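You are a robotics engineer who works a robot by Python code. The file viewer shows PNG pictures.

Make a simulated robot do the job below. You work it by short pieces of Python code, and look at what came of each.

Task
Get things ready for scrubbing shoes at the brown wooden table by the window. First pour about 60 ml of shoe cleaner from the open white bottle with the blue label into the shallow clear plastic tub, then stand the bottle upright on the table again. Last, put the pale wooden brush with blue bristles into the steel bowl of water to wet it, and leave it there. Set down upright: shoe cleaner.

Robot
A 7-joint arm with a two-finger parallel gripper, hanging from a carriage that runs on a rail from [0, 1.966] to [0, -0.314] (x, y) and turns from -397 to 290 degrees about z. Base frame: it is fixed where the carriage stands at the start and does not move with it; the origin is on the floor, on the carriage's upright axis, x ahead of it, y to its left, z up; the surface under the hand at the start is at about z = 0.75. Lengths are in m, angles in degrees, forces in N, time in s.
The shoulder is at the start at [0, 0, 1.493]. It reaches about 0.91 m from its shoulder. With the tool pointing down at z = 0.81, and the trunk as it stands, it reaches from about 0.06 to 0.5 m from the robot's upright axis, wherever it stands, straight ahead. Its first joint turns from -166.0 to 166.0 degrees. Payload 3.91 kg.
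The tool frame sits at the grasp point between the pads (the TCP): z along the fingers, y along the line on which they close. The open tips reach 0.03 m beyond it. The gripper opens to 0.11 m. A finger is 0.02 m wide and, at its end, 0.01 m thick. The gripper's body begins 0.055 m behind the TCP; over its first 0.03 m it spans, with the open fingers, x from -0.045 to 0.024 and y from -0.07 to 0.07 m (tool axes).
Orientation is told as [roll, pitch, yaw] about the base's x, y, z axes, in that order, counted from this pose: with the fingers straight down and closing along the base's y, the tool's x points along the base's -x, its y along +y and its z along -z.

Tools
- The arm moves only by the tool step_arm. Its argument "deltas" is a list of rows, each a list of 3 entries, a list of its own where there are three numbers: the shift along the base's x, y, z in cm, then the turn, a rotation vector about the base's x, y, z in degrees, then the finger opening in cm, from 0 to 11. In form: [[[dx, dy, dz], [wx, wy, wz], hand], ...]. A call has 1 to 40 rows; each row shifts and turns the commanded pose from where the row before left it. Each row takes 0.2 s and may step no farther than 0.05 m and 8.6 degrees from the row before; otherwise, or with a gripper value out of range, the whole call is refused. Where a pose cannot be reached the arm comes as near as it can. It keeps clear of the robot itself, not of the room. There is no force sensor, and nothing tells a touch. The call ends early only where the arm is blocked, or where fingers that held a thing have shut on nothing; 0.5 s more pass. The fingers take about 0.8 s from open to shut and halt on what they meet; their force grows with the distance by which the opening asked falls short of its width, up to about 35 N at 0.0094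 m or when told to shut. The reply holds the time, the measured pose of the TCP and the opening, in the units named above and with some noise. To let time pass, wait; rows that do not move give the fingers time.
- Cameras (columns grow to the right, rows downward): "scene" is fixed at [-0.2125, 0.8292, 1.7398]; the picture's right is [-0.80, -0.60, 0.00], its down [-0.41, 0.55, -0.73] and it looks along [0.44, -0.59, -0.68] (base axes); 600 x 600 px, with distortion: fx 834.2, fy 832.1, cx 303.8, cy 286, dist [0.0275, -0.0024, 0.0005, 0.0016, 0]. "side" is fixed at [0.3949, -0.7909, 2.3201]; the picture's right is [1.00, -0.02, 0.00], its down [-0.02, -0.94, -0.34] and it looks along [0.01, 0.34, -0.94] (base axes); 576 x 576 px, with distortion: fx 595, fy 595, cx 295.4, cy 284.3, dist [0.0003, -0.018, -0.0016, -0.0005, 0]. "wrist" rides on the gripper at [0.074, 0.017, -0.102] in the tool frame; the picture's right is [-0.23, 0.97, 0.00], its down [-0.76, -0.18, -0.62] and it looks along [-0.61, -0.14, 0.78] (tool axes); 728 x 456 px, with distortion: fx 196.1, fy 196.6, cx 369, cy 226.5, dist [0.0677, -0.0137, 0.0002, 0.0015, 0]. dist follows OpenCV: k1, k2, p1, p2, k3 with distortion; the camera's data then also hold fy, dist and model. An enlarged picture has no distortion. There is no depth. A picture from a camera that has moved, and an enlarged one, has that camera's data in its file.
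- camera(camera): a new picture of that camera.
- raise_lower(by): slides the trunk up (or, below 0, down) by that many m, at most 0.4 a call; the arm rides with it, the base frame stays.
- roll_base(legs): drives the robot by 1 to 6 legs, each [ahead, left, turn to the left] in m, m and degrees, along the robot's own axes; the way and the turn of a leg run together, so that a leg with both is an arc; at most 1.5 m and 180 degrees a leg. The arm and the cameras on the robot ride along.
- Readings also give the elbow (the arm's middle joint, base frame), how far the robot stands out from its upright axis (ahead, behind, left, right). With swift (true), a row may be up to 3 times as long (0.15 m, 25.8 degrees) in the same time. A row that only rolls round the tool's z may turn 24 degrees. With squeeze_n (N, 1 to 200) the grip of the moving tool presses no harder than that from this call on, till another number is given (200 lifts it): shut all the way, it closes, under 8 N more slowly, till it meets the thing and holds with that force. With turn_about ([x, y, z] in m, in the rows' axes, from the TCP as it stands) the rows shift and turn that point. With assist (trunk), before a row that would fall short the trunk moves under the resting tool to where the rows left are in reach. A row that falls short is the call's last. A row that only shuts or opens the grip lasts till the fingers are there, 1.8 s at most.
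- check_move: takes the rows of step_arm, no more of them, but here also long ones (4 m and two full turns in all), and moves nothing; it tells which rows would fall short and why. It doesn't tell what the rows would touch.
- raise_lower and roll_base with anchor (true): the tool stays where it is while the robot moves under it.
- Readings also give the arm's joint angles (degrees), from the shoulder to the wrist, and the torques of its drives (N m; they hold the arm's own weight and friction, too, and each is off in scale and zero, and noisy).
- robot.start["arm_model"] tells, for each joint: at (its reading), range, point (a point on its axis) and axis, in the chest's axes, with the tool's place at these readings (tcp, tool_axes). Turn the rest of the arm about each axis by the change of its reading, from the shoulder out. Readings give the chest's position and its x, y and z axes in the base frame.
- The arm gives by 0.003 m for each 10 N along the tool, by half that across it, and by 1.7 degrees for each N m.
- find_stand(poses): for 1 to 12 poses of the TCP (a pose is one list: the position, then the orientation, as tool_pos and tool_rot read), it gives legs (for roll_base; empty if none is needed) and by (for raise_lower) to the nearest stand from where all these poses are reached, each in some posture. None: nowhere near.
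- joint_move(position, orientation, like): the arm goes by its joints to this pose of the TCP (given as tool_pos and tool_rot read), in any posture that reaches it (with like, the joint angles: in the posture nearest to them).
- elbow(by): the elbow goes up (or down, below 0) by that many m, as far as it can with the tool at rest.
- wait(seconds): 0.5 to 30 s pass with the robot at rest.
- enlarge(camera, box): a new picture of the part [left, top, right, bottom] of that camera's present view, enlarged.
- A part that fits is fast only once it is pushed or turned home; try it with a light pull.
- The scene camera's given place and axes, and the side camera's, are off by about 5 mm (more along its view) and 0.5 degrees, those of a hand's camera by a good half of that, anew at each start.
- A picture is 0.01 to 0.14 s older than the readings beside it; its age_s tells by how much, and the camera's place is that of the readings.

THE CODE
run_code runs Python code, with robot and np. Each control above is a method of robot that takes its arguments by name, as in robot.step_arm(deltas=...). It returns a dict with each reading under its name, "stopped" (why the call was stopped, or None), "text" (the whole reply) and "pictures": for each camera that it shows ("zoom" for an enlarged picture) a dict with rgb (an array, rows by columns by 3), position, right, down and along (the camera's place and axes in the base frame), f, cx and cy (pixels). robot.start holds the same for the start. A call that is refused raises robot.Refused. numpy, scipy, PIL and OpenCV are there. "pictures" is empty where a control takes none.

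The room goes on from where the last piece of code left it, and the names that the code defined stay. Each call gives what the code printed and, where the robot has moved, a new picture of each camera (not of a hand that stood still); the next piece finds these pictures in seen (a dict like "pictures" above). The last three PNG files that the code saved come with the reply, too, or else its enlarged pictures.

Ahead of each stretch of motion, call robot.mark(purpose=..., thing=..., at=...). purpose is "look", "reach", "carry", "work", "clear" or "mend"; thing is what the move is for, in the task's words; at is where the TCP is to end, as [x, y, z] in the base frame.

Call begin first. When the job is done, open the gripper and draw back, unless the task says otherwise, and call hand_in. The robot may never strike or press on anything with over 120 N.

Request:
begin()

```text
The code runs in /workdir/runs/start0.
time_s: 0.0
tool_pos: [0.4324, -0.1845, 1.0698]
tool_rot: [0.0, 0.1, 0.0]
finger_gap: 0.1099
joint angles: [12.4, 17.7, 13.0, 97.2, -4.3, -114.4, -26.7]
joint torques: [-0.24, 14.85, -0.58, 7.46, 0.15, 0.17, 0.21]
elbow: [0.1378, -0.0384, 1.1675]
trunk travel left (down, up): [-0.416, 0.164]
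robot x, y, heading: [0.0001, -0.0005, -0.0]
stands out: [0.486, 0.094, 0.116, 0.254]
chest position: [0.0, 0.0003, 1.4938]
chest axes: [[1.0, 0.0, 0.0], [0.0, 1.0, 0.0], [0.0, 0.0, 1.0]]
at 0 s; pictures: scene, wrist, side
```

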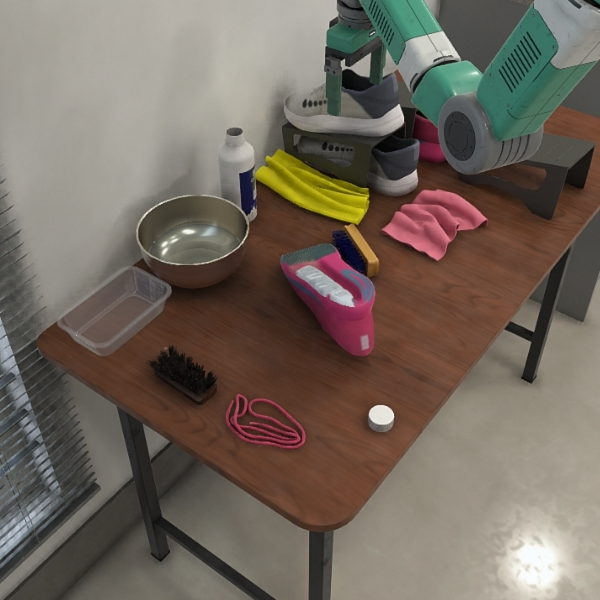

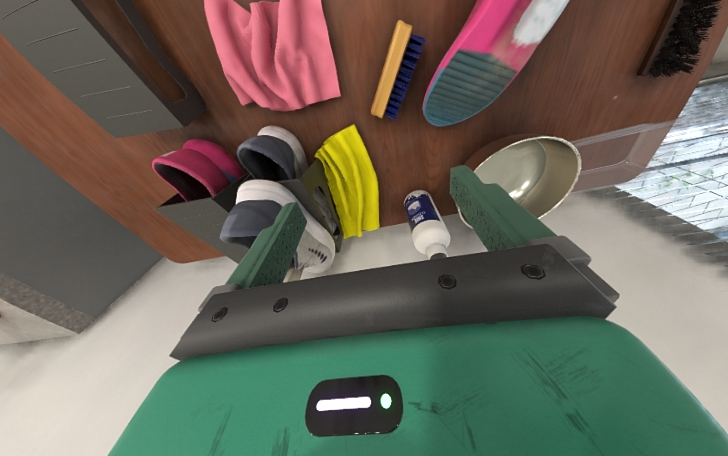

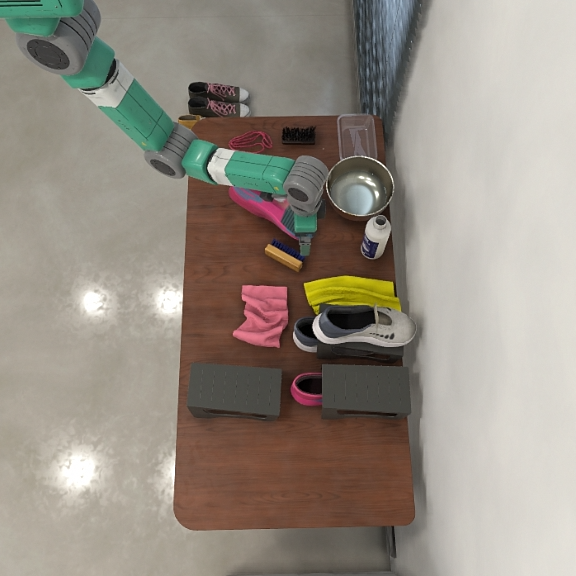

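```python
import json
print({k:v for k,v in robot.start.items() if k not in ('pictures',)})
for k,p in robot.start['pictures'].items():
    print(k,{a:(b if a!='rgb' else b.shape) for a,b in p.items()})
z1=robot.enlarge(camera='scene',box=[190,110,310,230])
z2=robot.enlarge(camera='scene',box=[45,240,185,380])
z3=robot.enlarge(camera='scene',box=[300,205,400,305])
print({a:(b if a!='rgb' else b.shape) for a,b in z1['pictures']['zoom'].items()})
```

```text
{'stopped': None, 'text': 'time_s: 0.0\ntool_pos: [0.4324, -0.1845, 1.0698]\ntool_rot: [0.0, 0.1, 0.0]\nfinger_gap: 0.1099\njoint angles: [12.4, 17.7, 13.0, 97.2, -4.3, -114.4, -26.7]\njoint torques: [-0.24, 14.85, -0.58, 7.46, 0.15, 0.17, 0.21]\nelbow: [0.1378, -0.0384, 1.1675]\ntrunk travel left (down, up): [-0.416, 0.164]\nrobot x, y, heading: [0.0001, -0.0005, -0.0]\nstands out: [0.486, 0.094, 0.116, 0.254]\nchest position: [0.0, 0.0003, 1.4938]\nchest axes: [[1.0, 0.0, 0.0], [0.0, 1.0, 0.0], [0.0, 0.0, 1.0]]', 'time_s': 0.0, 'tool_pos': [0.4324, -0.1845, 1.0698], 'tool_rot': [0.0, 0.1, 0.0], 'finger_gap': 0.1099, 'joint angles': [12.4, 17.7, 13.0, 97.2, -4.3, -114.4, -26.7], 'joint torques': [-0.24, 14.85, -0.58, 7.46, 0.15, 0.17, 0.21], 'elbow': [0.1378, -0.0384, 1.1675], 'trunk travel left (down, up)': [-0.416, 0.164], 'robot x, y, heading': [0.0001, -0.0005, -0.0], 'stands out': [0.486, 0.094, 0.116, 0.254], 'chest position': [0.0, 0.0003, 1.4938], 'chest axes': [[1.0, 0.0, 0.0], [0.0, 1.0, 0.0], [0.0, 0.0, 1.0]], 'arm_model': {'at': [12.42, 17.72, 13.05, 97.21, -4.32, -114.43, -26.66], 'range': [[-164.0, 164.0], [-66.0, 124.0], [-147.0, 147.0], [2.0, 147.0], [-164.0, 164.0], [-115.0, 115.0], [-172.0, 172.0]], 'point': [[0.0, 0.0, 0.1028], [0.0, 0.0, 0.0], [0.0317, -0.007, -0.1016], [0.1379, -0.039, -0.3276],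 [0.2426, -0.0885, -0.3161], [0.4332, -0.1842, -0.2192], [0.4332, -0.1842, -0.2892]], 'axis': [[0.0, 0.0, -1.0], [-0.2151, -0.9766, 0.0], [0.2972, -0.0655, -0.9526], [-0.4196, -0.9051, -0.0687], [0.8136, -0.4086, 0.4137], [-0.4488, -0.8937, -0.0001], [0.0001, 0.0001, -1.0]], 'slides': [False, False, False, False, False, False, False], 'tcp': [0.4332, -0.1842, -0.4242], 'tool_axes': [[-1.0, 0.0, -0.0001], [0.0, 1.0, 0.0001], [0.0001, 0.0001, -1.0]]}}
scene {'position': array([-0.2125,  0.8292,  1.7398]), 'right': array([-0.8033, -0.5956,  0.    ]), 'down': array([-0.4051,  0.5463, -0.7331]), 'along': array([ 0.4366, -0.5889, -0.6801]), 'f': 834.2, 'cx': 303.8, 'cy': 286.0, 'fy': 832.1, 'dist': array([ 0.0275, -0.0024,  0.0005,  0.0016,  0.    ]), 'model': 'radial', 'age_s': 0.043, 'rgb': (600, 600, 3)}
wrist {'position': array([ 0.3609, -0.1672,  1.1725]), 'right': array([2.278e-01, 9.737e-01, 3.000e-04]), 'down': array([ 0.7617, -0.1783,  0.6229]), 'along': array([ 0.6065, -0.1416, -0.7824]), 'f': 196.1, 'cx': 369.0, 'cy': 226.5, 'fy': 196.6, 'dist': array([ 0.0677, -0.0137,  0.0002,  0.0015,  0.    ]), 'model': 'radial', 'age_s': 0.04, 'rgb': (456, 728, 3)}
side {'position': array([ 0.3949, -0.7909,  2.3201]), 'right': array([ 0.9998, -0.0213,  0.    ]), 'down': array([-0.02  , -0.9386, -0.3444]), 'along': array([ 0.0073,  0.3443, -0.9388]), 'f': 595.0, 'cx': 295.4, 'cy': 284.3, 'fy': 595.0, 'dist': array([ 0.0003, -0.018 , -0.0016, -0.0005,  0.    ]), 'model': 'radial', 'age_s': 0.049, 'rgb': (576, 576, 3)}
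{'position': array([-0.2125,  0.8292,  1.7398]), 'right': array([-0.8033, -0.5956,  0.    ]), 'down': array([-0.4051,  0.5463, -0.7331]), 'along': array([ 0.4366, -0.5889, -0.6801]), 'f': 4164.9, 'cx': 568.5, 'cy': 880.0, 'age_s': 0.043, 'rgb': (600, 600, 3)}
at 0 s; pictures: 002_zoom.png, 003_zoom.png, 004_zoom.png
```

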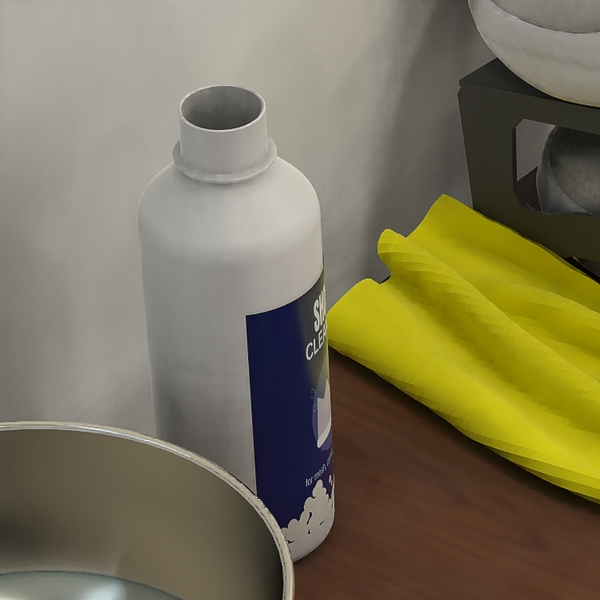

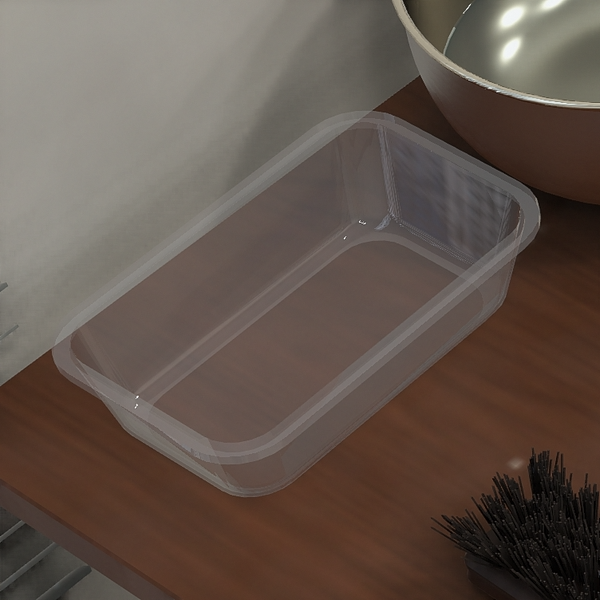

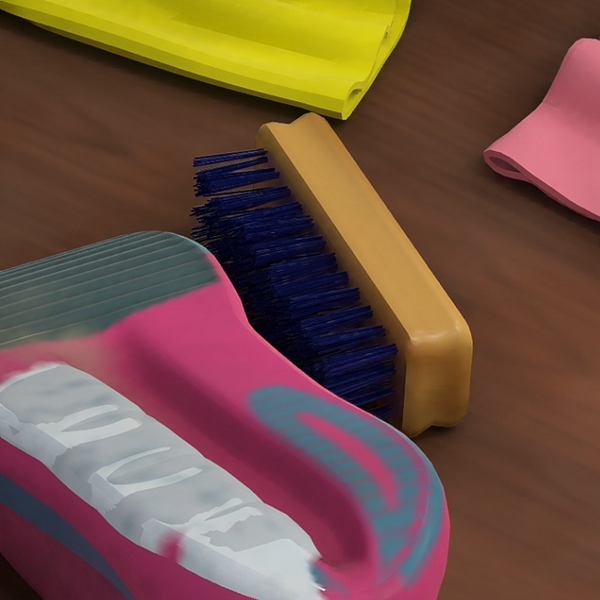

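```python
s1=robot.enlarge(camera='side',box=[326,190,422,286])
s2=robot.enlarge(camera='side',box=[310,100,406,196])
s3=robot.enlarge(camera='side',box=[240,200,336,296])
for s in (s1,s2,s3,z2,z3): print({a:(b if a!='rgb' else b.shape) for a,b in s['pictures']['zoom'].items()})
```

```text
{'position': array([ 0.3949, -0.7909,  2.3201]), 'right': array([ 0.9998, -0.0213,  0.    ]), 'down': array([-0.02  , -0.9386, -0.3444]), 'along': array([ 0.0073,  0.3443, -0.9388]), 'f': 3570.2, 'cx': -183.9, 'cy': 565.5, 'age_s': 0.049, 'rgb': (576, 576, 3)}
{'position': array([ 0.3949, -0.7909,  2.3201]), 'right': array([ 0.9998, -0.0213,  0.    ]), 'down': array([-0.02  , -0.9386, -0.3444]), 'along': array([ 0.0073,  0.3443, -0.9388]), 'f': 3570.2, 'cx': -87.8, 'cy': 1104.9, 'age_s': 0.049, 'rgb': (576, 576, 3)}
{'position': array([ 0.3949, -0.7909,  2.3201]), 'right': array([ 0.9998, -0.0213,  0.    ]), 'down': array([-0.02  , -0.9386, -0.3444]), 'along': array([ 0.0073,  0.3443, -0.9388]), 'f': 3570.2, 'cx': 332.2, 'cy': 505.6, 'age_s': 0.049, 'rgb': (576, 576, 3)}
{'position': array([-0.2125,  0.8292,  1.7398]), 'right': array([-0.8033, -0.5956,  0.    ]), 'down': array([-0.4051,  0.5463, -0.7331]), 'along': array([ 0.4366, -0.5889, -0.6801]), 'f': 3568.8, 'cx': 1106.9, 'cy': 197.1, 'age_s': 0.043, 'rgb': (600, 600, 3)}
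{'position': array([-0.2125,  0.8292,  1.7398]), 'right': array([-0.8033, -0.5956,  0.    ]), 'down': array([-0.4051,  0.5463, -0.7331]), 'along': array([ 0.4366, -0.5889, -0.6801]), 'f': 4991.6, 'cx': 23.8, 'cy': 485.8, 'age_s': 0.043, 'rgb': (600, 600, 3)}
at 0 s; pictures: 005_zoom.png, 006_zoom.png, 007_zoom.png
```

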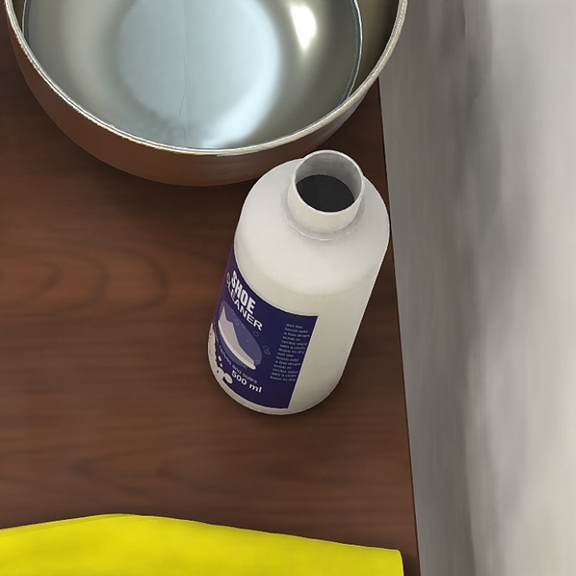

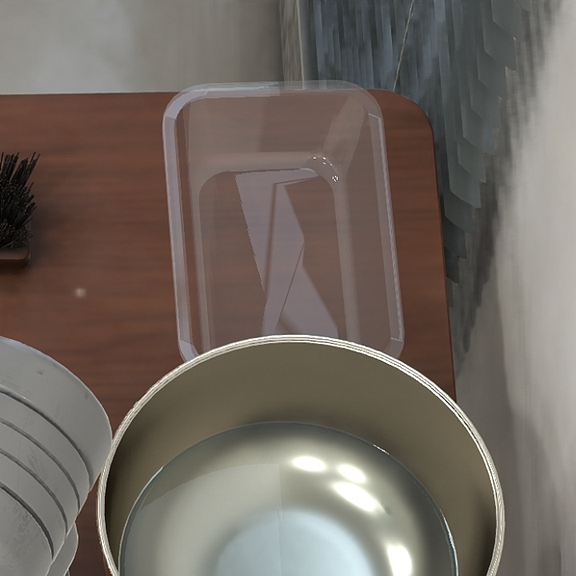

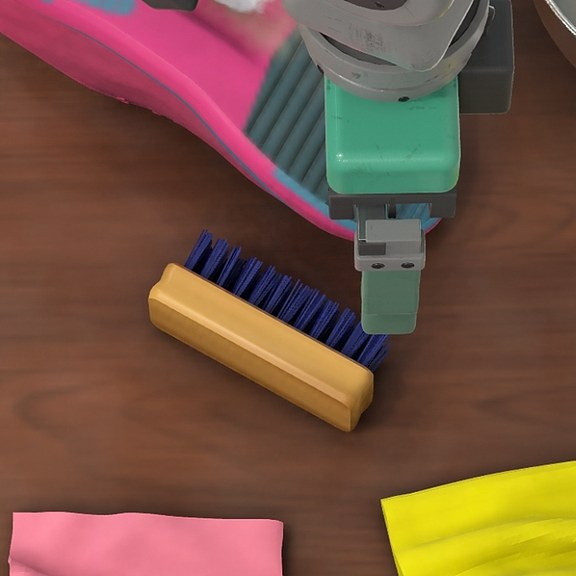

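```python
import cv2
from PIL import Image
from scipy.spatial.transform import Rotation as Rot
def P(r): return r['pictures']['zoom'] if 'pictures' in r else r
def ray(p,u,v):
    p=P(p)
    if 'dist' in p:
        K=np.array([[p['f'],0,p['cx']],[0,p['fy'],p['cy']],[0,0,1]])
        x,y=cv2.undistortPoints(np.array([[[u,v]]],float),K,np.array(p['dist']),None,None)[0,0] if False else cv2.undistortPointsIter(np.array([[[u,v]]],float),K,np.array(p['dist']),None,None,(3,100,1e-9))[0,0]
    else:
        x=(u-p['cx'])/p['f'];y=(v-p['cy'])/p['f']
    d=x*np.array(p['right'])+y*np.array(p['down'])+np.array(p['along'])
    return np.array(p['position']),d/np.linalg.norm(d)
def onz(p,u,v,z):
    o,d=ray(p,u,v);return o+d*(z-o[2])/d[2]
def tri(*obs):
    A=np.zeros((3,3));b=np.zeros(3);rs=[]
    for p,u,v in obs:
        o,d=ray(p,u,v);M=np.eye(3)-np.outer(d,d);A+=M;b+=M@o;rs.append((o,M))
    X=np.linalg.solve(A,b)
    return X,[round(float(np.linalg.norm(M@(X-o))),4) for o,M in rs]
def proj(p,X):
    p=P(p);X=np.atleast_2d(X)-np.array(p['position'])
    c=np.stack([X@p['right'],X@p['down'],X@p['along']],1)
    if 'dist' in p:
        K=np.array([[p['f'],0,p['cx']],[0,p['fy'],p['cy']],[0,0,1]])
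        return cv2.projectPoints(c,np.zeros(3),np.zeros(3),K,np.array(p['dist']))[0][:,0]
    return np.stack([c[:,0]/c[:,2]*p['f']+p['cx'],c[:,1]/c[:,2]*p['f']+p['cy']],1)
np.set_printoptions(precision=4,suppress=True,linewidth=150)
S0=robot.start['pictures']
print('mouth',tri((z1,222.5,108),(s1,328.5,181)))
print('mouth w wrist',tri((z1,222.5,108),(s1,328.5,181),(S0['wrist'],440,262)))
print('spot on table',tri((z2,516,463),(s2,80,293)), tri((z2,516,463),(s2,80,293),(S0['wrist'],615,98)))
print('brush',tri((z3,471,335),(s3,151,295)),tri((z3,315,113),(s3,352,405)))
print('cloth corner',tri((z3,345,118),(s3,382,499)))
for p in (z1,s1):
    print(p['pictures']['zoom']['f'])
b1=robot.enlarge(camera='scene',box=[125,175,265,315])
b2=robot.enlarge(camera='side',box=[312,140,408,236])
b3=robot.enlarge(camera='wrist',box=[380,160,500,280])
```

```text
mouth (array([ 0.6323, -0.1118,  0.9406]), [0.0039, 0.0039])
mouth w wrist (array([ 0.6328, -0.1107,  0.9446]), [0.0029, 0.0064, 0.0053])
spot on table (array([0.5059, 0.2252, 0.7544]), [0.0046, 0.0046]) (array([0.5064, 0.2254, 0.7555]), [0.0038, 0.0055, 0.0018])
brush (array([ 0.3277, -0.122 ,  0.7907]), [0.0035, 0.0035]) (array([ 0.4205, -0.1793,  0.7915]), [0.0039, 0.0039])
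cloth corner (array([ 0.4329, -0.215 ,  0.761 ]), [0.0029, 0.0029])
4164.9
3570.2
at 0 s; pictures: 008_zoom.png, 009_zoom.png, 010_zoom.png
```

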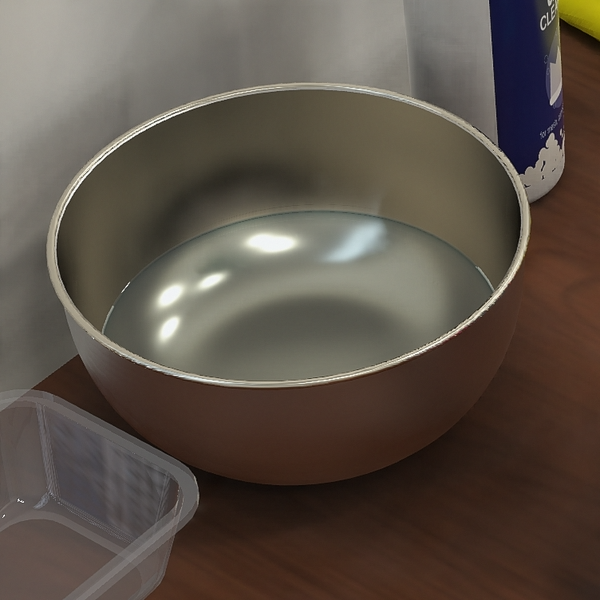

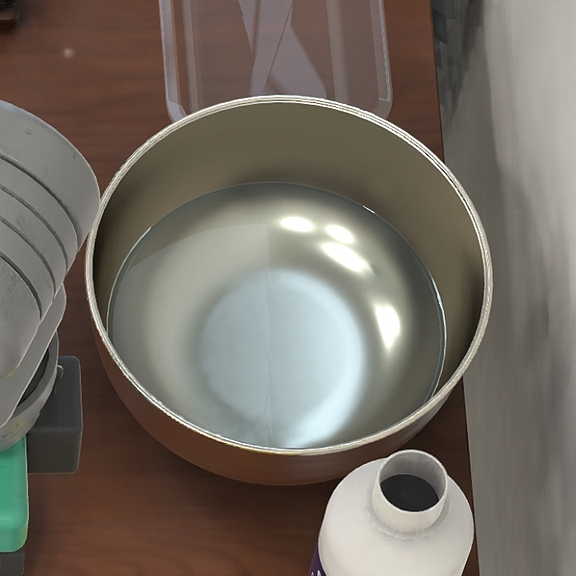

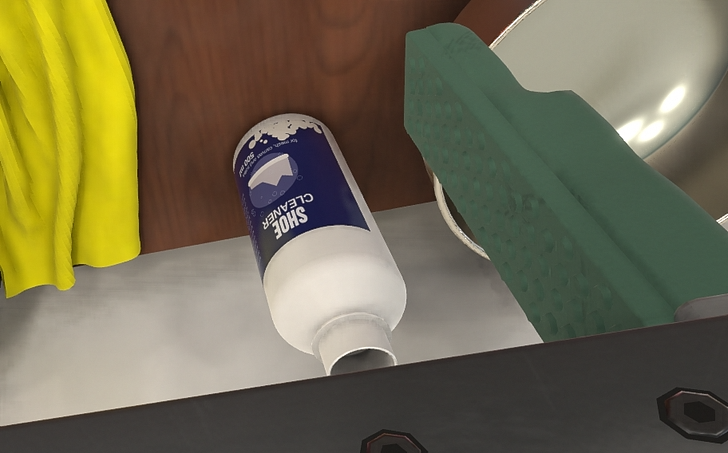

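```python
g1=robot.enlarge(camera='scene',box=[305,25,405,125])
g2=robot.enlarge(camera='wrist',box=[310,10,490,130])
g3=robot.enlarge(camera='wrist',box=[540,70,728,200])
for s in (g1,g2,g3): print({a:(b if a!='rgb' else b.shape) for a,b in s['pictures']['zoom'].items()})
```

```text
{'position': array([-0.2125,  0.8292,  1.7398]), 'right': array([-0.8033, -0.5956,  0.    ]), 'down': array([-0.4051,  0.5463, -0.7331]), 'along': array([ 0.4366, -0.5889, -0.6801]), 'f': 5008.3, 'cx': -6.4, 'cy': 1567.5, 'age_s': 0.043, 'rgb': (600, 600, 3)}
{'position': array([ 0.3609, -0.1672,  1.1725]), 'right': array([0.2278, 0.9737, 0.0003]), 'down': array([ 0.7617, -0.1783,  0.6229]), 'along': array([ 0.6065, -0.1416, -0.7824]), 'f': 799.9, 'cx': 244.2, 'cy': 832.4, 'age_s': 0.04, 'rgb': (453, 728, 3)}
{'position': array([ 0.3609, -0.1672,  1.1725]), 'right': array([0.2278, 0.9737, 0.0003]), 'down': array([ 0.7617, -0.1783,  0.6229]), 'along': array([ 0.6065, -0.1416, -0.7824]), 'f': 727.5, 'cx': -550.5, 'cy': 544.1, 'age_s': 0.04, 'rgb': (453, 728, 3)}
at 0 s; pictures: 011_zoom.png, 012_zoom.png, 013_zoom.png
```

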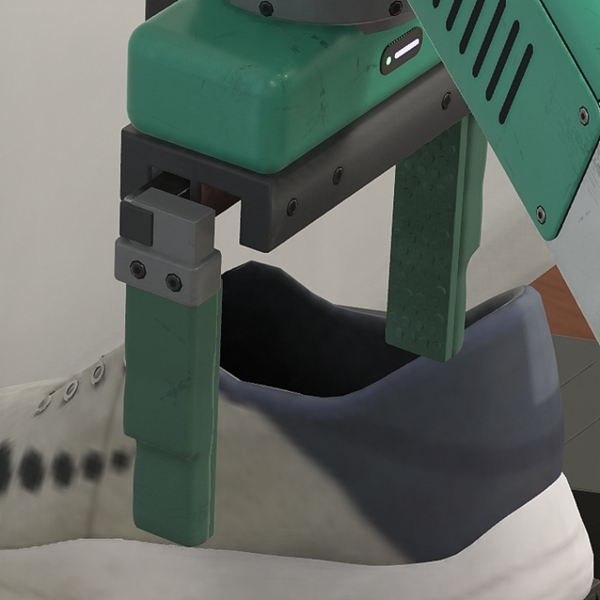

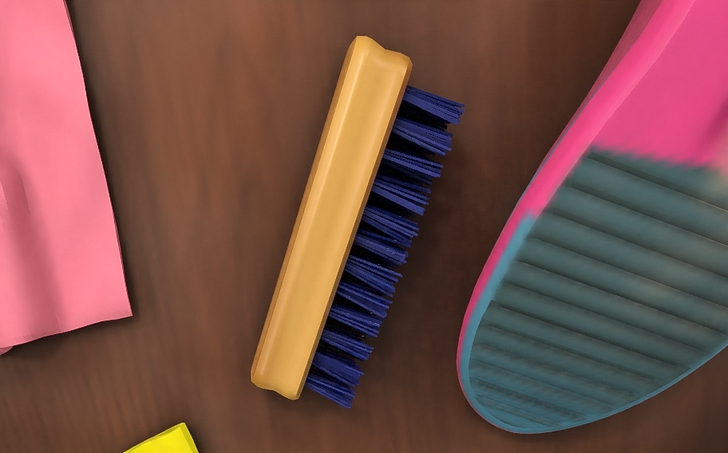

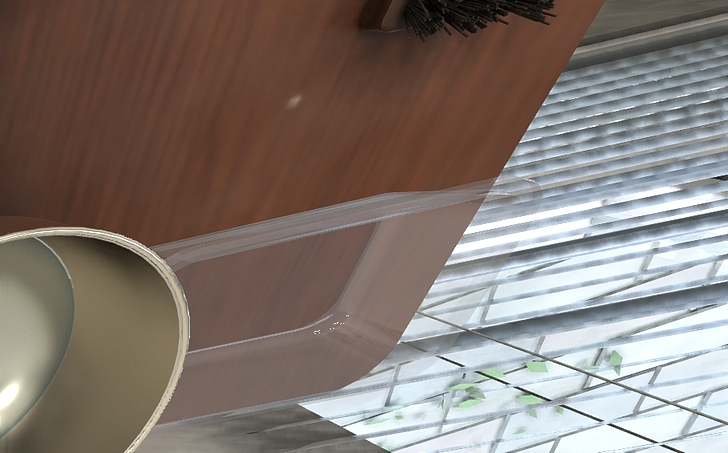

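```python
from scipy.optimize import least_squares
def corr(p,c):
    p=dict(P(p));R=Rot.from_rotvec(c[3:]).as_matrix()
    p['position']=np.array(p['position'])+c[:3]
    for k in('right','down','along'):p[k]=R@np.array(p[k])
    return p
pts={'spot':[('sc',z2,516,463),('si',s2,80,293),('w',g3,294,101)],
 'yel':[('sc',z3,345,119),('si',s3,382,499),('w',g2,184,423)],
 'pink':[('sc',z3,484,152),('si',s3,283,521),('w',g2,132,316)],
 'mouth':[('sc',z1,222.5,108),('si',s1,328.5,181)]}
known=[('sc',g1,416,352,[0.4328,-0.2394,1.0397]),('sc',g1,165,538,[0.4328,-0.1194,1.0397]),('si',s3,389,334,[0.4328,-0.2494,1.0397])]
rim=[('sc',b1,[(47,255),(300,83),(531,225),(280,388),(100,155),(450,112),(480,320),(120,358)]),
     ('si',b2,[(86,270),(288,95),(493,280),(290,455),(150,137),(430,145),(140,402),(440,400)]),
     ('w',g3,[(70,227),(190,330),(150,250),(165,412)]),('w',b3,[(435,190),(520,14)])]
mouthrim=[('w',b3,[(329,372),(345,355),(368,347),(388,353),(396,364)]),('sc',z1,[(179,109),(266,107),(222,85),(223,131)]),('si',s1,[(294,181),(363,181),(329,150),(328,212)])]
names=list(pts)
def res(x):
    C={'sc':x[0:6],'si':x[6:12],'w':x[12:18]};r=[]
    for k,s in(('sc',1),('si',1),('w',.6)):
        r+=list(C[k][:3]/(0.004*s))+list(C[k][3:]/np.radians(0.35*s))
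    for i,n in enumerate(names):
        X=x[18+3*i:21+3*i]
        for c,p,u,v in pts[n]: r+=list((proj(corr(p,C[c]),X)[0]-[u,v])/1.5)
    for c,p,u,v,X in known: r+=list((proj(corr(p,C[c]),X)[0]-[u,v])/3)
    B=x[30:34]
    for c,p,l in rim:
        q=corr(p,C[c])
        for u,v in l: r.append((np.linalg.norm(onz(q,u,v,B[2])[:2]-B[:2])-B[3])/0.001)
    M=x[27:30]
    for c,p,l in mouthrim:
        q=corr(p,C[c])
        for u,v in l: r.append((np.linalg.norm(onz(q,u,v,M[2])[:2]-M[:2])-x[34])/0.0007)
    r.append((x[20]-0.75)/0.004)
    return np.array(r)
x0=np.r_[np.zeros(18),.506,.225,.754,.433,-.215,.76,.38,-.22,.76,.632,-.111,.94,.58,.04,.85,.095,.015]
sol=least_squares(res,x0,x_scale=0.01,loss='soft_l1');x=sol.x
print(sol.cost,np.round(res(x),1))
for i in range(3):print(x[6*i:6*i+3],np.degrees(x[6*i+3:6*i+6]))
print(x[18:30].reshape(4,3),x[30:])
CS,CI,CW=x[0:6],x[6:12],x[12:18]
sc=lambda p:corr(p,CS); si=lambda p:corr(p,CI); w0=lambda p:corr(p,CW)
```

```text
10.607389454960137 [-0.4 -0.5 -0.4  0.3  0.3  0.2  0.3 -0.1  0.5  0.1 -0.2 -0.3 -0.2 -0.2 -1.9  0.2  0.3 -0.9  0.5  0.3  0.2 -0.1  0.2  0.5 -0.8 -0.3 -0.9  0.8  0.2
 -0.3  0.4  0.   0.2 -0.1  0.3  0.2  0.1 -0.1  0.  -0.1  0.   0.3  0.3 -0.   0.3  0.1 -0.3  0.4 -0.2 -0.2 -1.2  0.3  0.7  1.1 -0.8 -0.4 -0.2  0.2
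  0.2  1.5  3.3 -0.3 -0.4 -0.2 -0.5  0.6 -0.4 -0.3 -0.  -0.6  1.  -0.2 -0.   0.5  0.4 -0.  -0.2 -0.1 -0.2 -0.3 -0.1  0.2]
[-0.0015 -0.002  -0.0017] [0.0888 0.1045 0.0712]
[ 0.0013 -0.0003  0.0021] [ 0.0358 -0.0686 -0.1055]
[-0.0006 -0.0005 -0.0045] [ 0.0459  0.073  -0.1787]
[[ 0.5077  0.2269  0.7508]
 [ 0.4341 -0.2136  0.7564]
 [ 0.3884 -0.2237  0.7586]
 [ 0.6343 -0.1106  0.9366]] [0.6007 0.0488 0.8378 0.0965 0.015 ]
at 0 s; pictures: none, as the robot has not moved
```

```python
BC=np.array([0.6343,-0.1106]);ZT=0.75
def axis_dist(p,u,v):
    o,d=ray(p,u,v);t=-((o[:2]-BC)@d[:2])/(d[:2]@d[:2]);X=o+t*d
    return np.linalg.norm(X[:2]-BC),X[2]-ZT
for u,v in[(139,230),(145,320),(154,430),(321,225),(326,330),(334,500),(179,110),(266,110),(180,140),(268,135)]:print('sc',u,v,np.array(axis_dist(sc(z1),u,v)))
for u,v in[(208,345),(230,250),(389,235),(345,365)]:print('si',u,v,np.array(axis_dist(si(s1),u,v)))
def draw(p,curves,name,scale=1.5,col=(0,255,0)):
    p=P(p);im=cv2.resize(p['rgb'].copy(),None,fx=scale,fy=scale,interpolation=cv2.INTER_CUBIC)
    for c in curves:
        uv=(proj(p,c)+0.5)*scale-0.5
        cv2.polylines(im,[np.round(uv*16).astype(np.int32)],False,col,1,cv2.LINE_AA,4)
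    if name: Image.fromarray(im).save(name)
    return im
a=np.linspace(0,2*np.pi,73)
def circ(c,r,z):return np.stack([c[0]+r*np.cos(a),c[1]+r*np.sin(a),z+0*a],1)
prof=[(0.029,0.0),(0.0325,0.005),(0.0325,0.138),(0.030,0.149),(0.024,0.158),(0.015,0.165),(0.015,0.1866)]
cs=[circ(BC,r,ZT+z) for r,z in prof]
draw(sc(z1),cs,'a.png');draw(si(s1),cs,'b.png');draw(w0(b3),cs,'c.png')
```

```text
sc 139 230 [0.0328 0.138 ]
sc 145 320 [0.0333 0.0987]
sc 154 430 [0.0334 0.0488]
sc 321 225 [0.0326 0.1359]
sc 326 330 [0.0326 0.0898]
sc 334 500 [0.0326 0.0109]
sc 179 110 [0.0153 0.1868]
sc 266 110 [0.0152 0.185 ]
sc 180 140 [0.0158 0.1745]
sc 268 135 [0.0154 0.1746]
si 208 345 [ 0.0324 -0.0085]
si 230 250 [0.0336 0.0981]
si 389 235 [0.0321 0.1561]
si 345 365 [0.0328 0.0138]
at 0 s; pictures: a.png, b.png, c.png
```

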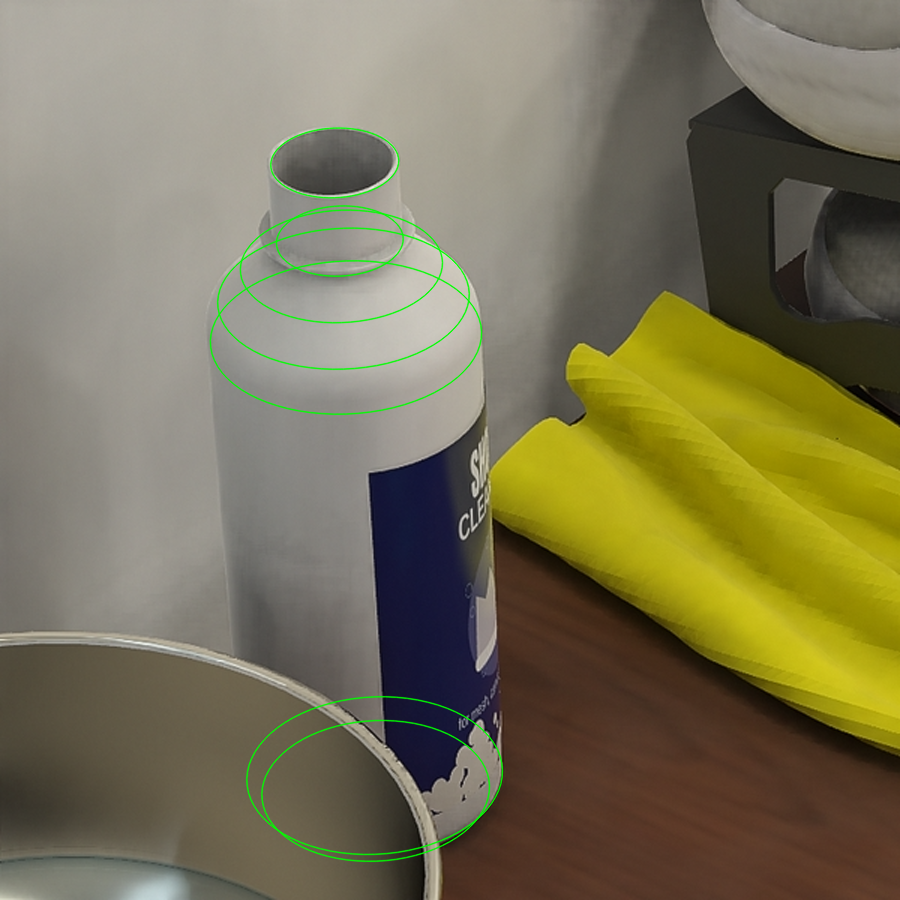

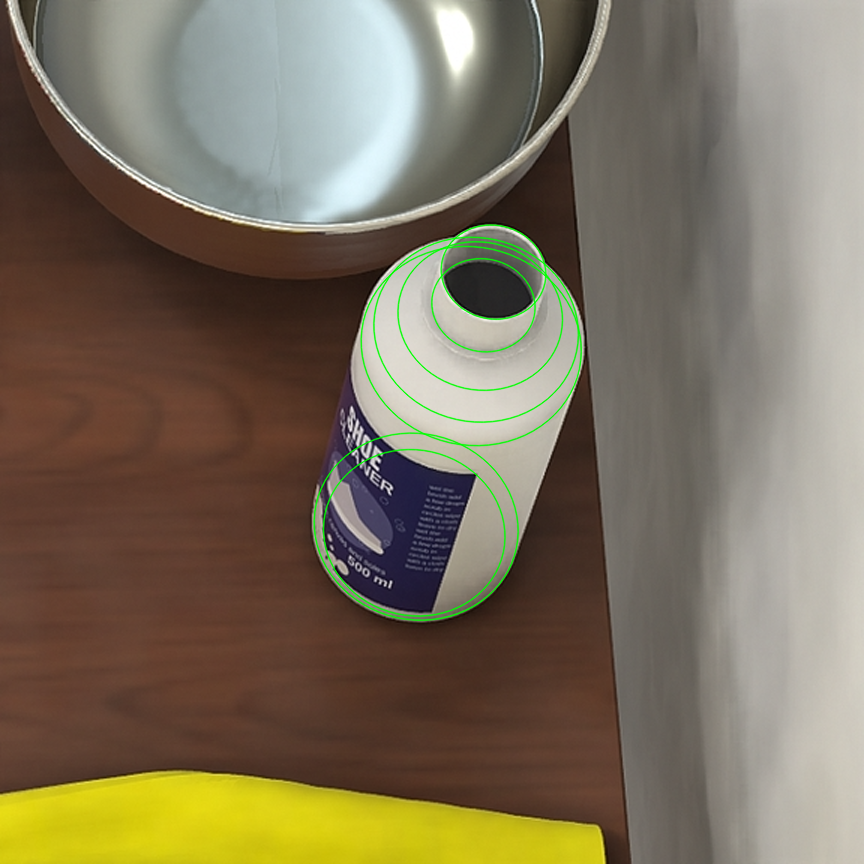

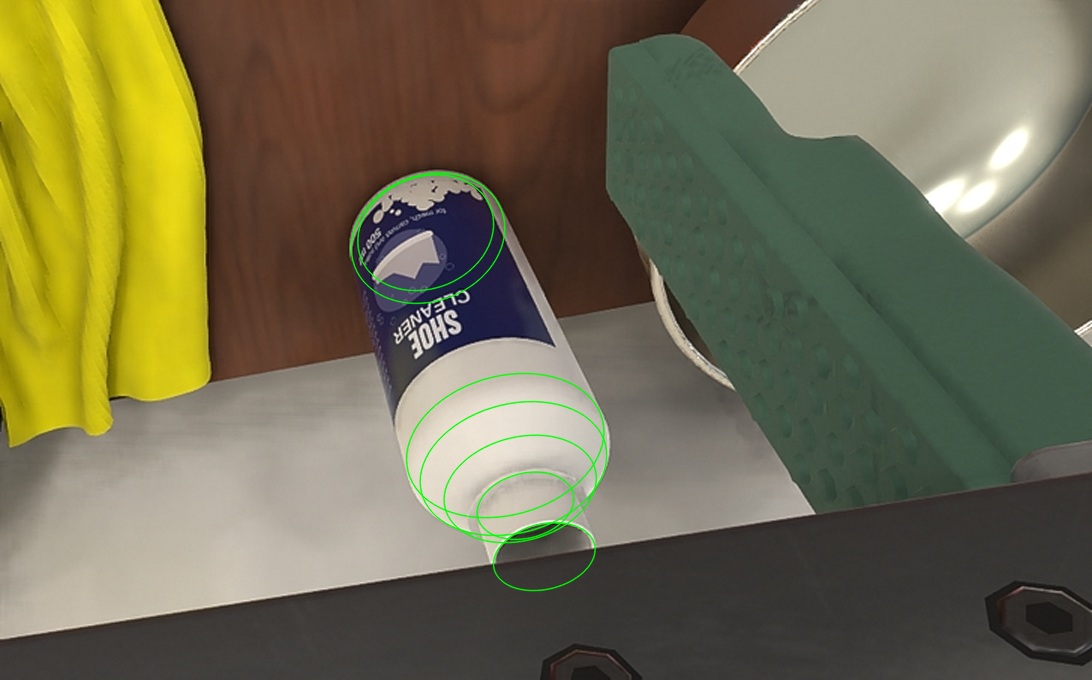

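```python
H=0.1866
inner=np.array([(0.001,0.028),(0.005,0.032),(0.140,0.032),(0.149,0.0298),(0.157,0.0235),(0.163,0.0144),(H,0.0144)])
zz=np.linspace(0.001,H,1500);rr=np.interp(zz,inner[:,0],inner[:,1])
def held(th,head=0,rr=rr):
    t=np.radians(th)
    # s: offset toward the low side; height = z cos - s sin
    lev=H*np.cos(t)-rr[-1]*np.sin(t)+head
    s=np.clip((zz*np.cos(t)-lev)/np.sin(t)/rr,-1,1)
    A=rr**2*(np.arccos(s)-s*np.sqrt(1-s*s))
    return A.sum()*(zz[1]-zz[0])*1e6,(A*zz).sum()/max(A.sum(),1e-12)
for th in list(range(30,60,5))+list(range(60,96,2)):print(th,np.round(held(th),3),round(held(th,0.002)[0]),round(held(th,0.004)[0]))
def rrect(cx,cy,w,l,r,ang,z,n=10):
    p=[]
    for k,(sx,sy) in enumerate([(1,1),(-1,1),(-1,-1),(1,-1)]):
        for t in np.linspace(k*np.pi/2,(k+1)*np.pi/2,n):p.append([sx*(w/2-r)+r*np.cos(t),sy*(l/2-r)+r*np.sin(t)])
    p.append(p[0]);p=np.array(p);c,s=np.cos(ang),np.sin(ang)
    return np.c_[cx+c*p[:,0]-s*p[:,1],cy+s*p[:,0]+c*p[:,1],np.full(len(p),z)]
def sdf(X,cx,cy,w,l,r,ang):
    c,s=np.cos(ang),np.sin(ang);d=X[:2]-[cx,cy];q=np.abs([c*d[0]+s*d[1],-s*d[0]+c*d[1]])-[w/2-r,l/2-r]
    return np.linalg.norm(np.maximum(q,0))+min(max(q),0)-r
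ob=[(sc(z2),[(52,355),(70,324),(200,214),(320,121),(360,110),(400,117),(470,153),(525,186),(541,215),(525,246),(400,348),(280,448),(235,464),(195,457),(70,380)]),
    (si(s2),[(162,125),(170,230),(178,340),(200,84),(270,81),(340,80),(382,115),(394,220),(405,325)])]
f=lambda q:[sdf(onz(p,u,v,q[6]),*q[:6])*1000 for p,l in ob for u,v in l]
T=least_squares(f,[.61,.25,.11,.18,.02,0,.795],x_scale=.01).x;print(T,np.round(f(T),1))
cs=[rrect(*T),rrect(T[0],T[1],T[2]-.026,T[3]-.026,.014,T[5],.7515)]
draw(sc(z2),cs,'a.png',2);draw(si(s2),cs,'b.png')
SC0,SI0,W0=sc(S0['scene']),si(S0['side']),w0(S0['wrist'])
print('table edge',onz(si(s2),100,93,.75),onz(si(s2),445,270,.75),onz(si(s1),410,480,.75),onz(SI0,182,300,.75))
print('shoe',tri((sc(z3),222,282),(si(s3),246,133),(w0(g2),592,148)))
print('shoe heel',tri((SC0,371,290),(SI0,231,190)))
print('grey shoe',tri((SC0,398,75),(SI0,320,322)), tri((SC0,285,105),(SI0,417,330)))
print('black brush',tri((SC0,170,350),(SI0,312,130)),tri((SC0,207,375),(SI0,285,130)))
```

```text
30 [507.571   0.081] 509 510
35 [506.418   0.08 ] 508 509
40 [504.903   0.08 ] 507 508
45 [500.833   0.08 ] 504 507
50 [494.057   0.079] 499 502
55 [484.427   0.077] 490 495
60 [470.994   0.075] 478 485
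62 [464.161   0.075] 472 479
64 [456.224   0.074] 465 473
66 [446.917   0.073] 456 465
68 [435.875   0.072] 446 456
70 [422.585   0.07 ] 434 445
72 [406.306   0.069] 420 432
74 [385.921   0.068] 401 415
76 [359.695   0.067] 377 394
78 [327.448   0.067] 347 366
80 [291.946   0.067] 312 332
82 [254.874   0.068] 276 296
84 [217.251   0.069] 238 259
86 [179.882   0.071] 200 221
88 [143.509   0.073] 163 184
90 [108.919   0.078] 128 147
92 [77.051  0.084] 94 113
94 [49.197  0.096] 64 81
[0.6069 0.2327 0.1128 0.1771 0.0255 0.0283 0.795 ] [-0.5 -2.7  0.6  1.3  1.   0.2  0.3 -1.3 -0.4  1.1 -0.1 -0.1  0.9  0.4 -0.8 -1.1 -0.4  0.5  0.5  0.3 -0.   0.4  0.3 -0.3]
table edge [0.5228 0.3488 0.75  ] [0.6954 0.2369 0.75  ] [ 0.6935 -0.1768  0.75  ] [ 0.0943 -0.253   0.75  ]
shoe (array([ 0.3742, -0.0564,  0.8281]), [0.0009, 0.0011, 0.0012])
shoe heel (array([0.2458, 0.0256, 0.8722]), [0.0073, 0.0073])
grey shoe (array([ 0.4695, -0.3902,  0.976 ]), [0.0049, 0.0049]) (array([ 0.7258, -0.3757,  0.8302]), [0.0022, 0.0022])
black brush (array([0.4683, 0.2576, 0.8012]), [0.0047, 0.0047]) (array([0.3884, 0.261 , 0.8005]), [0.0032, 0.0032])
at 0 s; pictures: a.png, b.png
```

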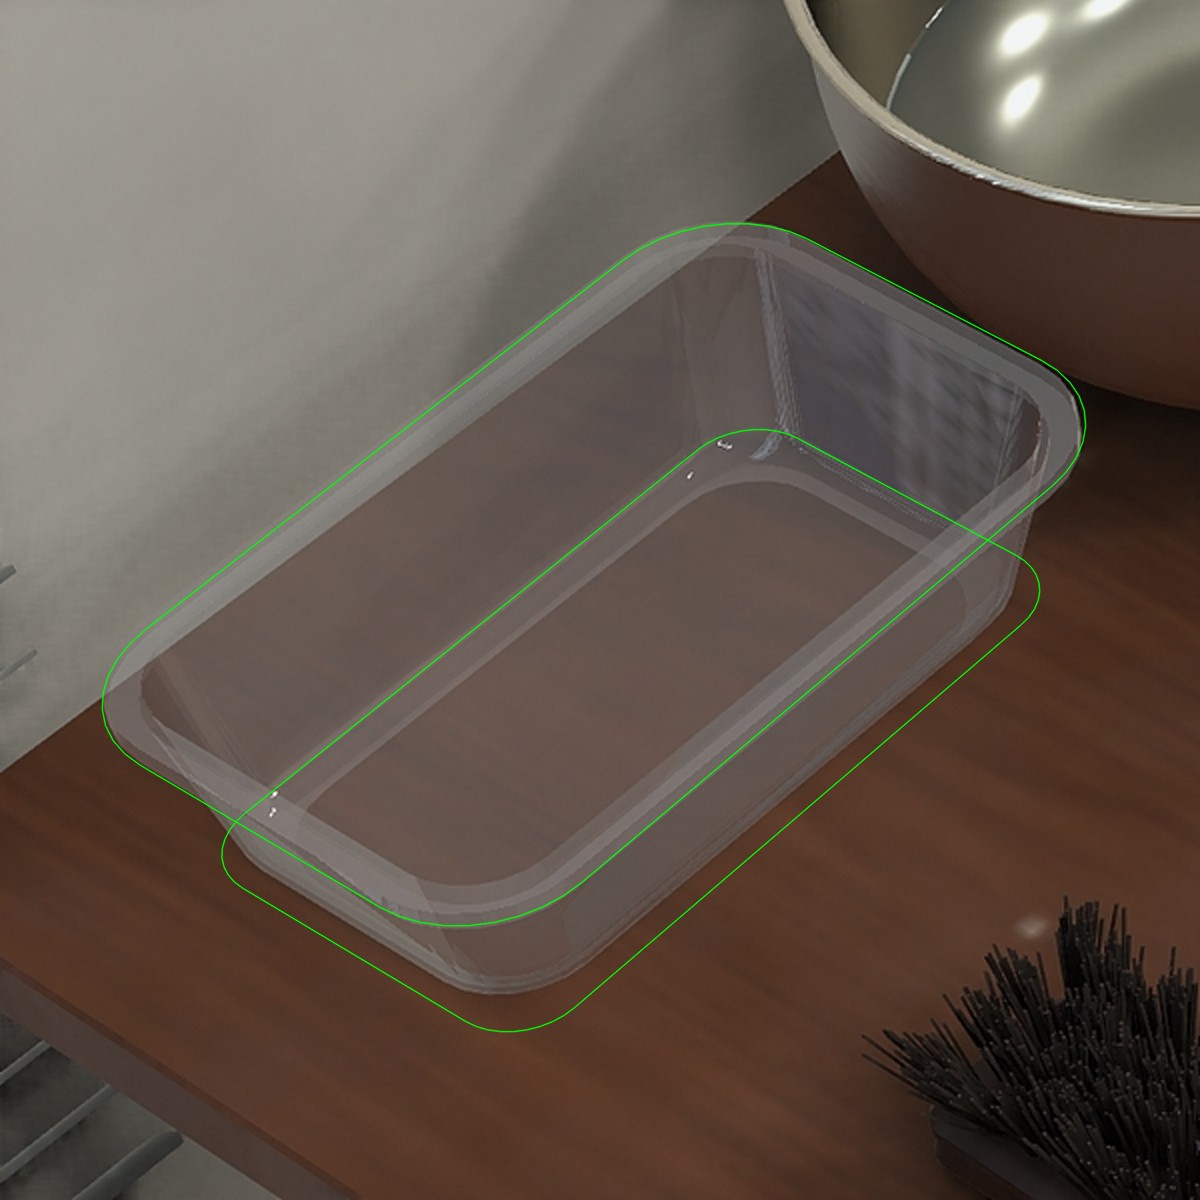

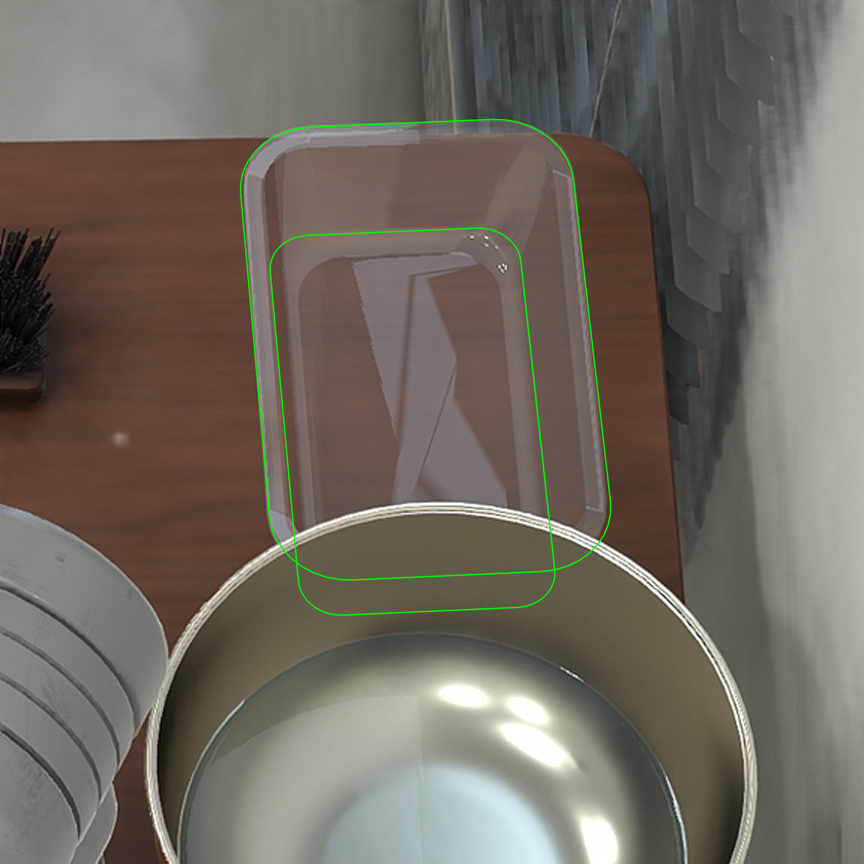

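```python
R0=np.diag([-1.,1,-1])
Rz=lambda d:Rot.from_euler('z',d,degrees=True).as_matrix()
Ry=lambda d:Rot.from_euler('y',d,degrees=True).as_matrix()
def Rtool(yaw,down): return Rz(yaw)@Ry(down-90)@R0   # down: angle of fingers below horizontal
def Rread(rot): return Rot.from_euler('xyz',rot,degrees=True).as_matrix()@R0
def rpy(R): return Rot.from_matrix(R@R0.T).as_euler('xyz',degrees=True)
GP=23;GH=0.077;SH=0.004
def pour_pose(lip,az,th):
    Rb=Rz(az)@Ry(th)
    base=np.array(lip)-Rb@[0.015,0,H]
    return base+Rb@[-SH,0,GH],Rtool(az,GP+th),base,Rb
def elbow_low(p,R,sh):
    w=p-0.205*R[:,2];d=w-sh;L=np.linalg.norm(d);u=d/L
    aa=(0.3576**2-0.3465**2+L*L)/(2*L);h=np.sqrt(max(0.3576**2-aa*aa,0))
    n=np.array([0,0,-1.])+u*u[2];n/=np.linalg.norm(n)
    return w,round(L,3),sh+aa*u+h*n
sh=np.array([0,0,1.32])
print('grasp',elbow_low(np.r_[BC,ZT+GH],Rtool(20,GP),sh))
print('pre',elbow_low(np.r_[BC,ZT+GH]-0.085*Rtool(20,GP)[:,2],Rtool(20,GP),sh))
print('lift',elbow_low(np.r_[BC,.95],Rtool(20,GP),sh))
print('mid',elbow_low(np.r_[.57,.04,.95],Rtool(24,GP+15),sh))
def box(p,R,xr,yr,zr):
    c=np.array([[x,y,z] for x in xr for y in yr for z in zr])@R.T+p
    return [c[[0,1,3,2,0,4,5,7,6,4]],c[[1,5]],c[[2,6]],c[[3,7]]]
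def handcurves(p,R,g):
    return box(p,R,(-.024,.024),(-.062,.062),(-.11,-.055))+box(p,R,(-.045,-.02),(-.03,.03),(-.13,-.078))+box(p,R,(-.01,.01),(g/2,g/2+.012),(-.055,.03))+box(p,R,(-.01,.01),(-g/2,-g/2-.012),(-.055,.03))+box(p,R,(-.04,.04),(-.05,.05),(-.25,-.13))
def botcurves(base,Rb): return [circ([0,0],r,z)@Rb.T+base for r,z in prof]
for th,lz in((45,.92),(60,.88),(70,.855),(80,.84),(90,.835)):
    p,R,base,Rb=pour_pose([.59,.232,lz],27,th)
    print(th,p,'lowest',min(c[:,2].min() for c in botcurves(base,Rb)).round(3),elbow_low(p,R,sh))
p,R,base,Rb=pour_pose([.59,.232,.843],27,78)
cs=handcurves(p,R,.066)+botcurves(base,Rb)
A=draw(SC0,cs,None,2.5)[250:1100,0:850];B=draw(SI0,cs,None,4)[200:1050,900:1750]
Image.fromarray(np.hstack([A,B])).save('a.png')
k1=robot.enlarge(camera='side',box=[240,105,336,201]);k2=robot.enlarge(camera='scene',box=[135,320,235,420]);k3=robot.enlarge(camera='side',box=[225,155,321,251])
Image.fromarray(np.hstack([P(k1)['rgb'],P(k3)['rgb']])).save('b.png');Image.fromarray(P(k2)['rgb']).save('c.png')
```

```text
grasp (array([ 0.457 , -0.1751,  0.9071]), np.float64(0.64), array([ 0.1447, -0.0555,  0.9977]))
pre (array([ 0.3835, -0.2019,  0.9403]), np.float64(0.576), array([ 0.0783, -0.0412,  0.9735]))
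lift (array([ 0.457 , -0.1751,  1.0301]), np.float64(0.569), array([ 0.1353, -0.0518,  0.9931]))
mid (array([ 0.4224, -0.0257,  1.0762]), np.float64(0.488), array([ 0.0918, -0.0056,  0.9744]))
45 [0.509  0.1907 0.8559] lowest 0.778 (array([0.4406, 0.1559, 1.046 ]), np.float64(0.542), array([0.1189, 0.0421, 0.9854]))
60 [0.497  0.1846 0.8417] lowest 0.774 (array([0.4747, 0.1733, 1.0451]), np.float64(0.575), array([0.1519, 0.0554, 1.001 ]))
70 [0.4924 0.1823 0.8354] lowest 0.776 (array([0.502 , 0.1872, 1.0401]), np.float64(0.604), array([0.1781, 0.0664, 1.0171]))
80 [0.4909 0.1815 0.8397] lowest 0.791 (array([0.532 , 0.2024, 1.0394]), np.float64(0.635), array([0.2081, 0.0792, 1.0402]))
90 [0.4923 0.1822 0.854 ] lowest 0.817 (array([0.5637, 0.2186, 1.0427]), np.float64(0.665), array([0.242 , 0.0938, 1.074 ]))
at 0 s; pictures: a.png, b.png, c.png
```

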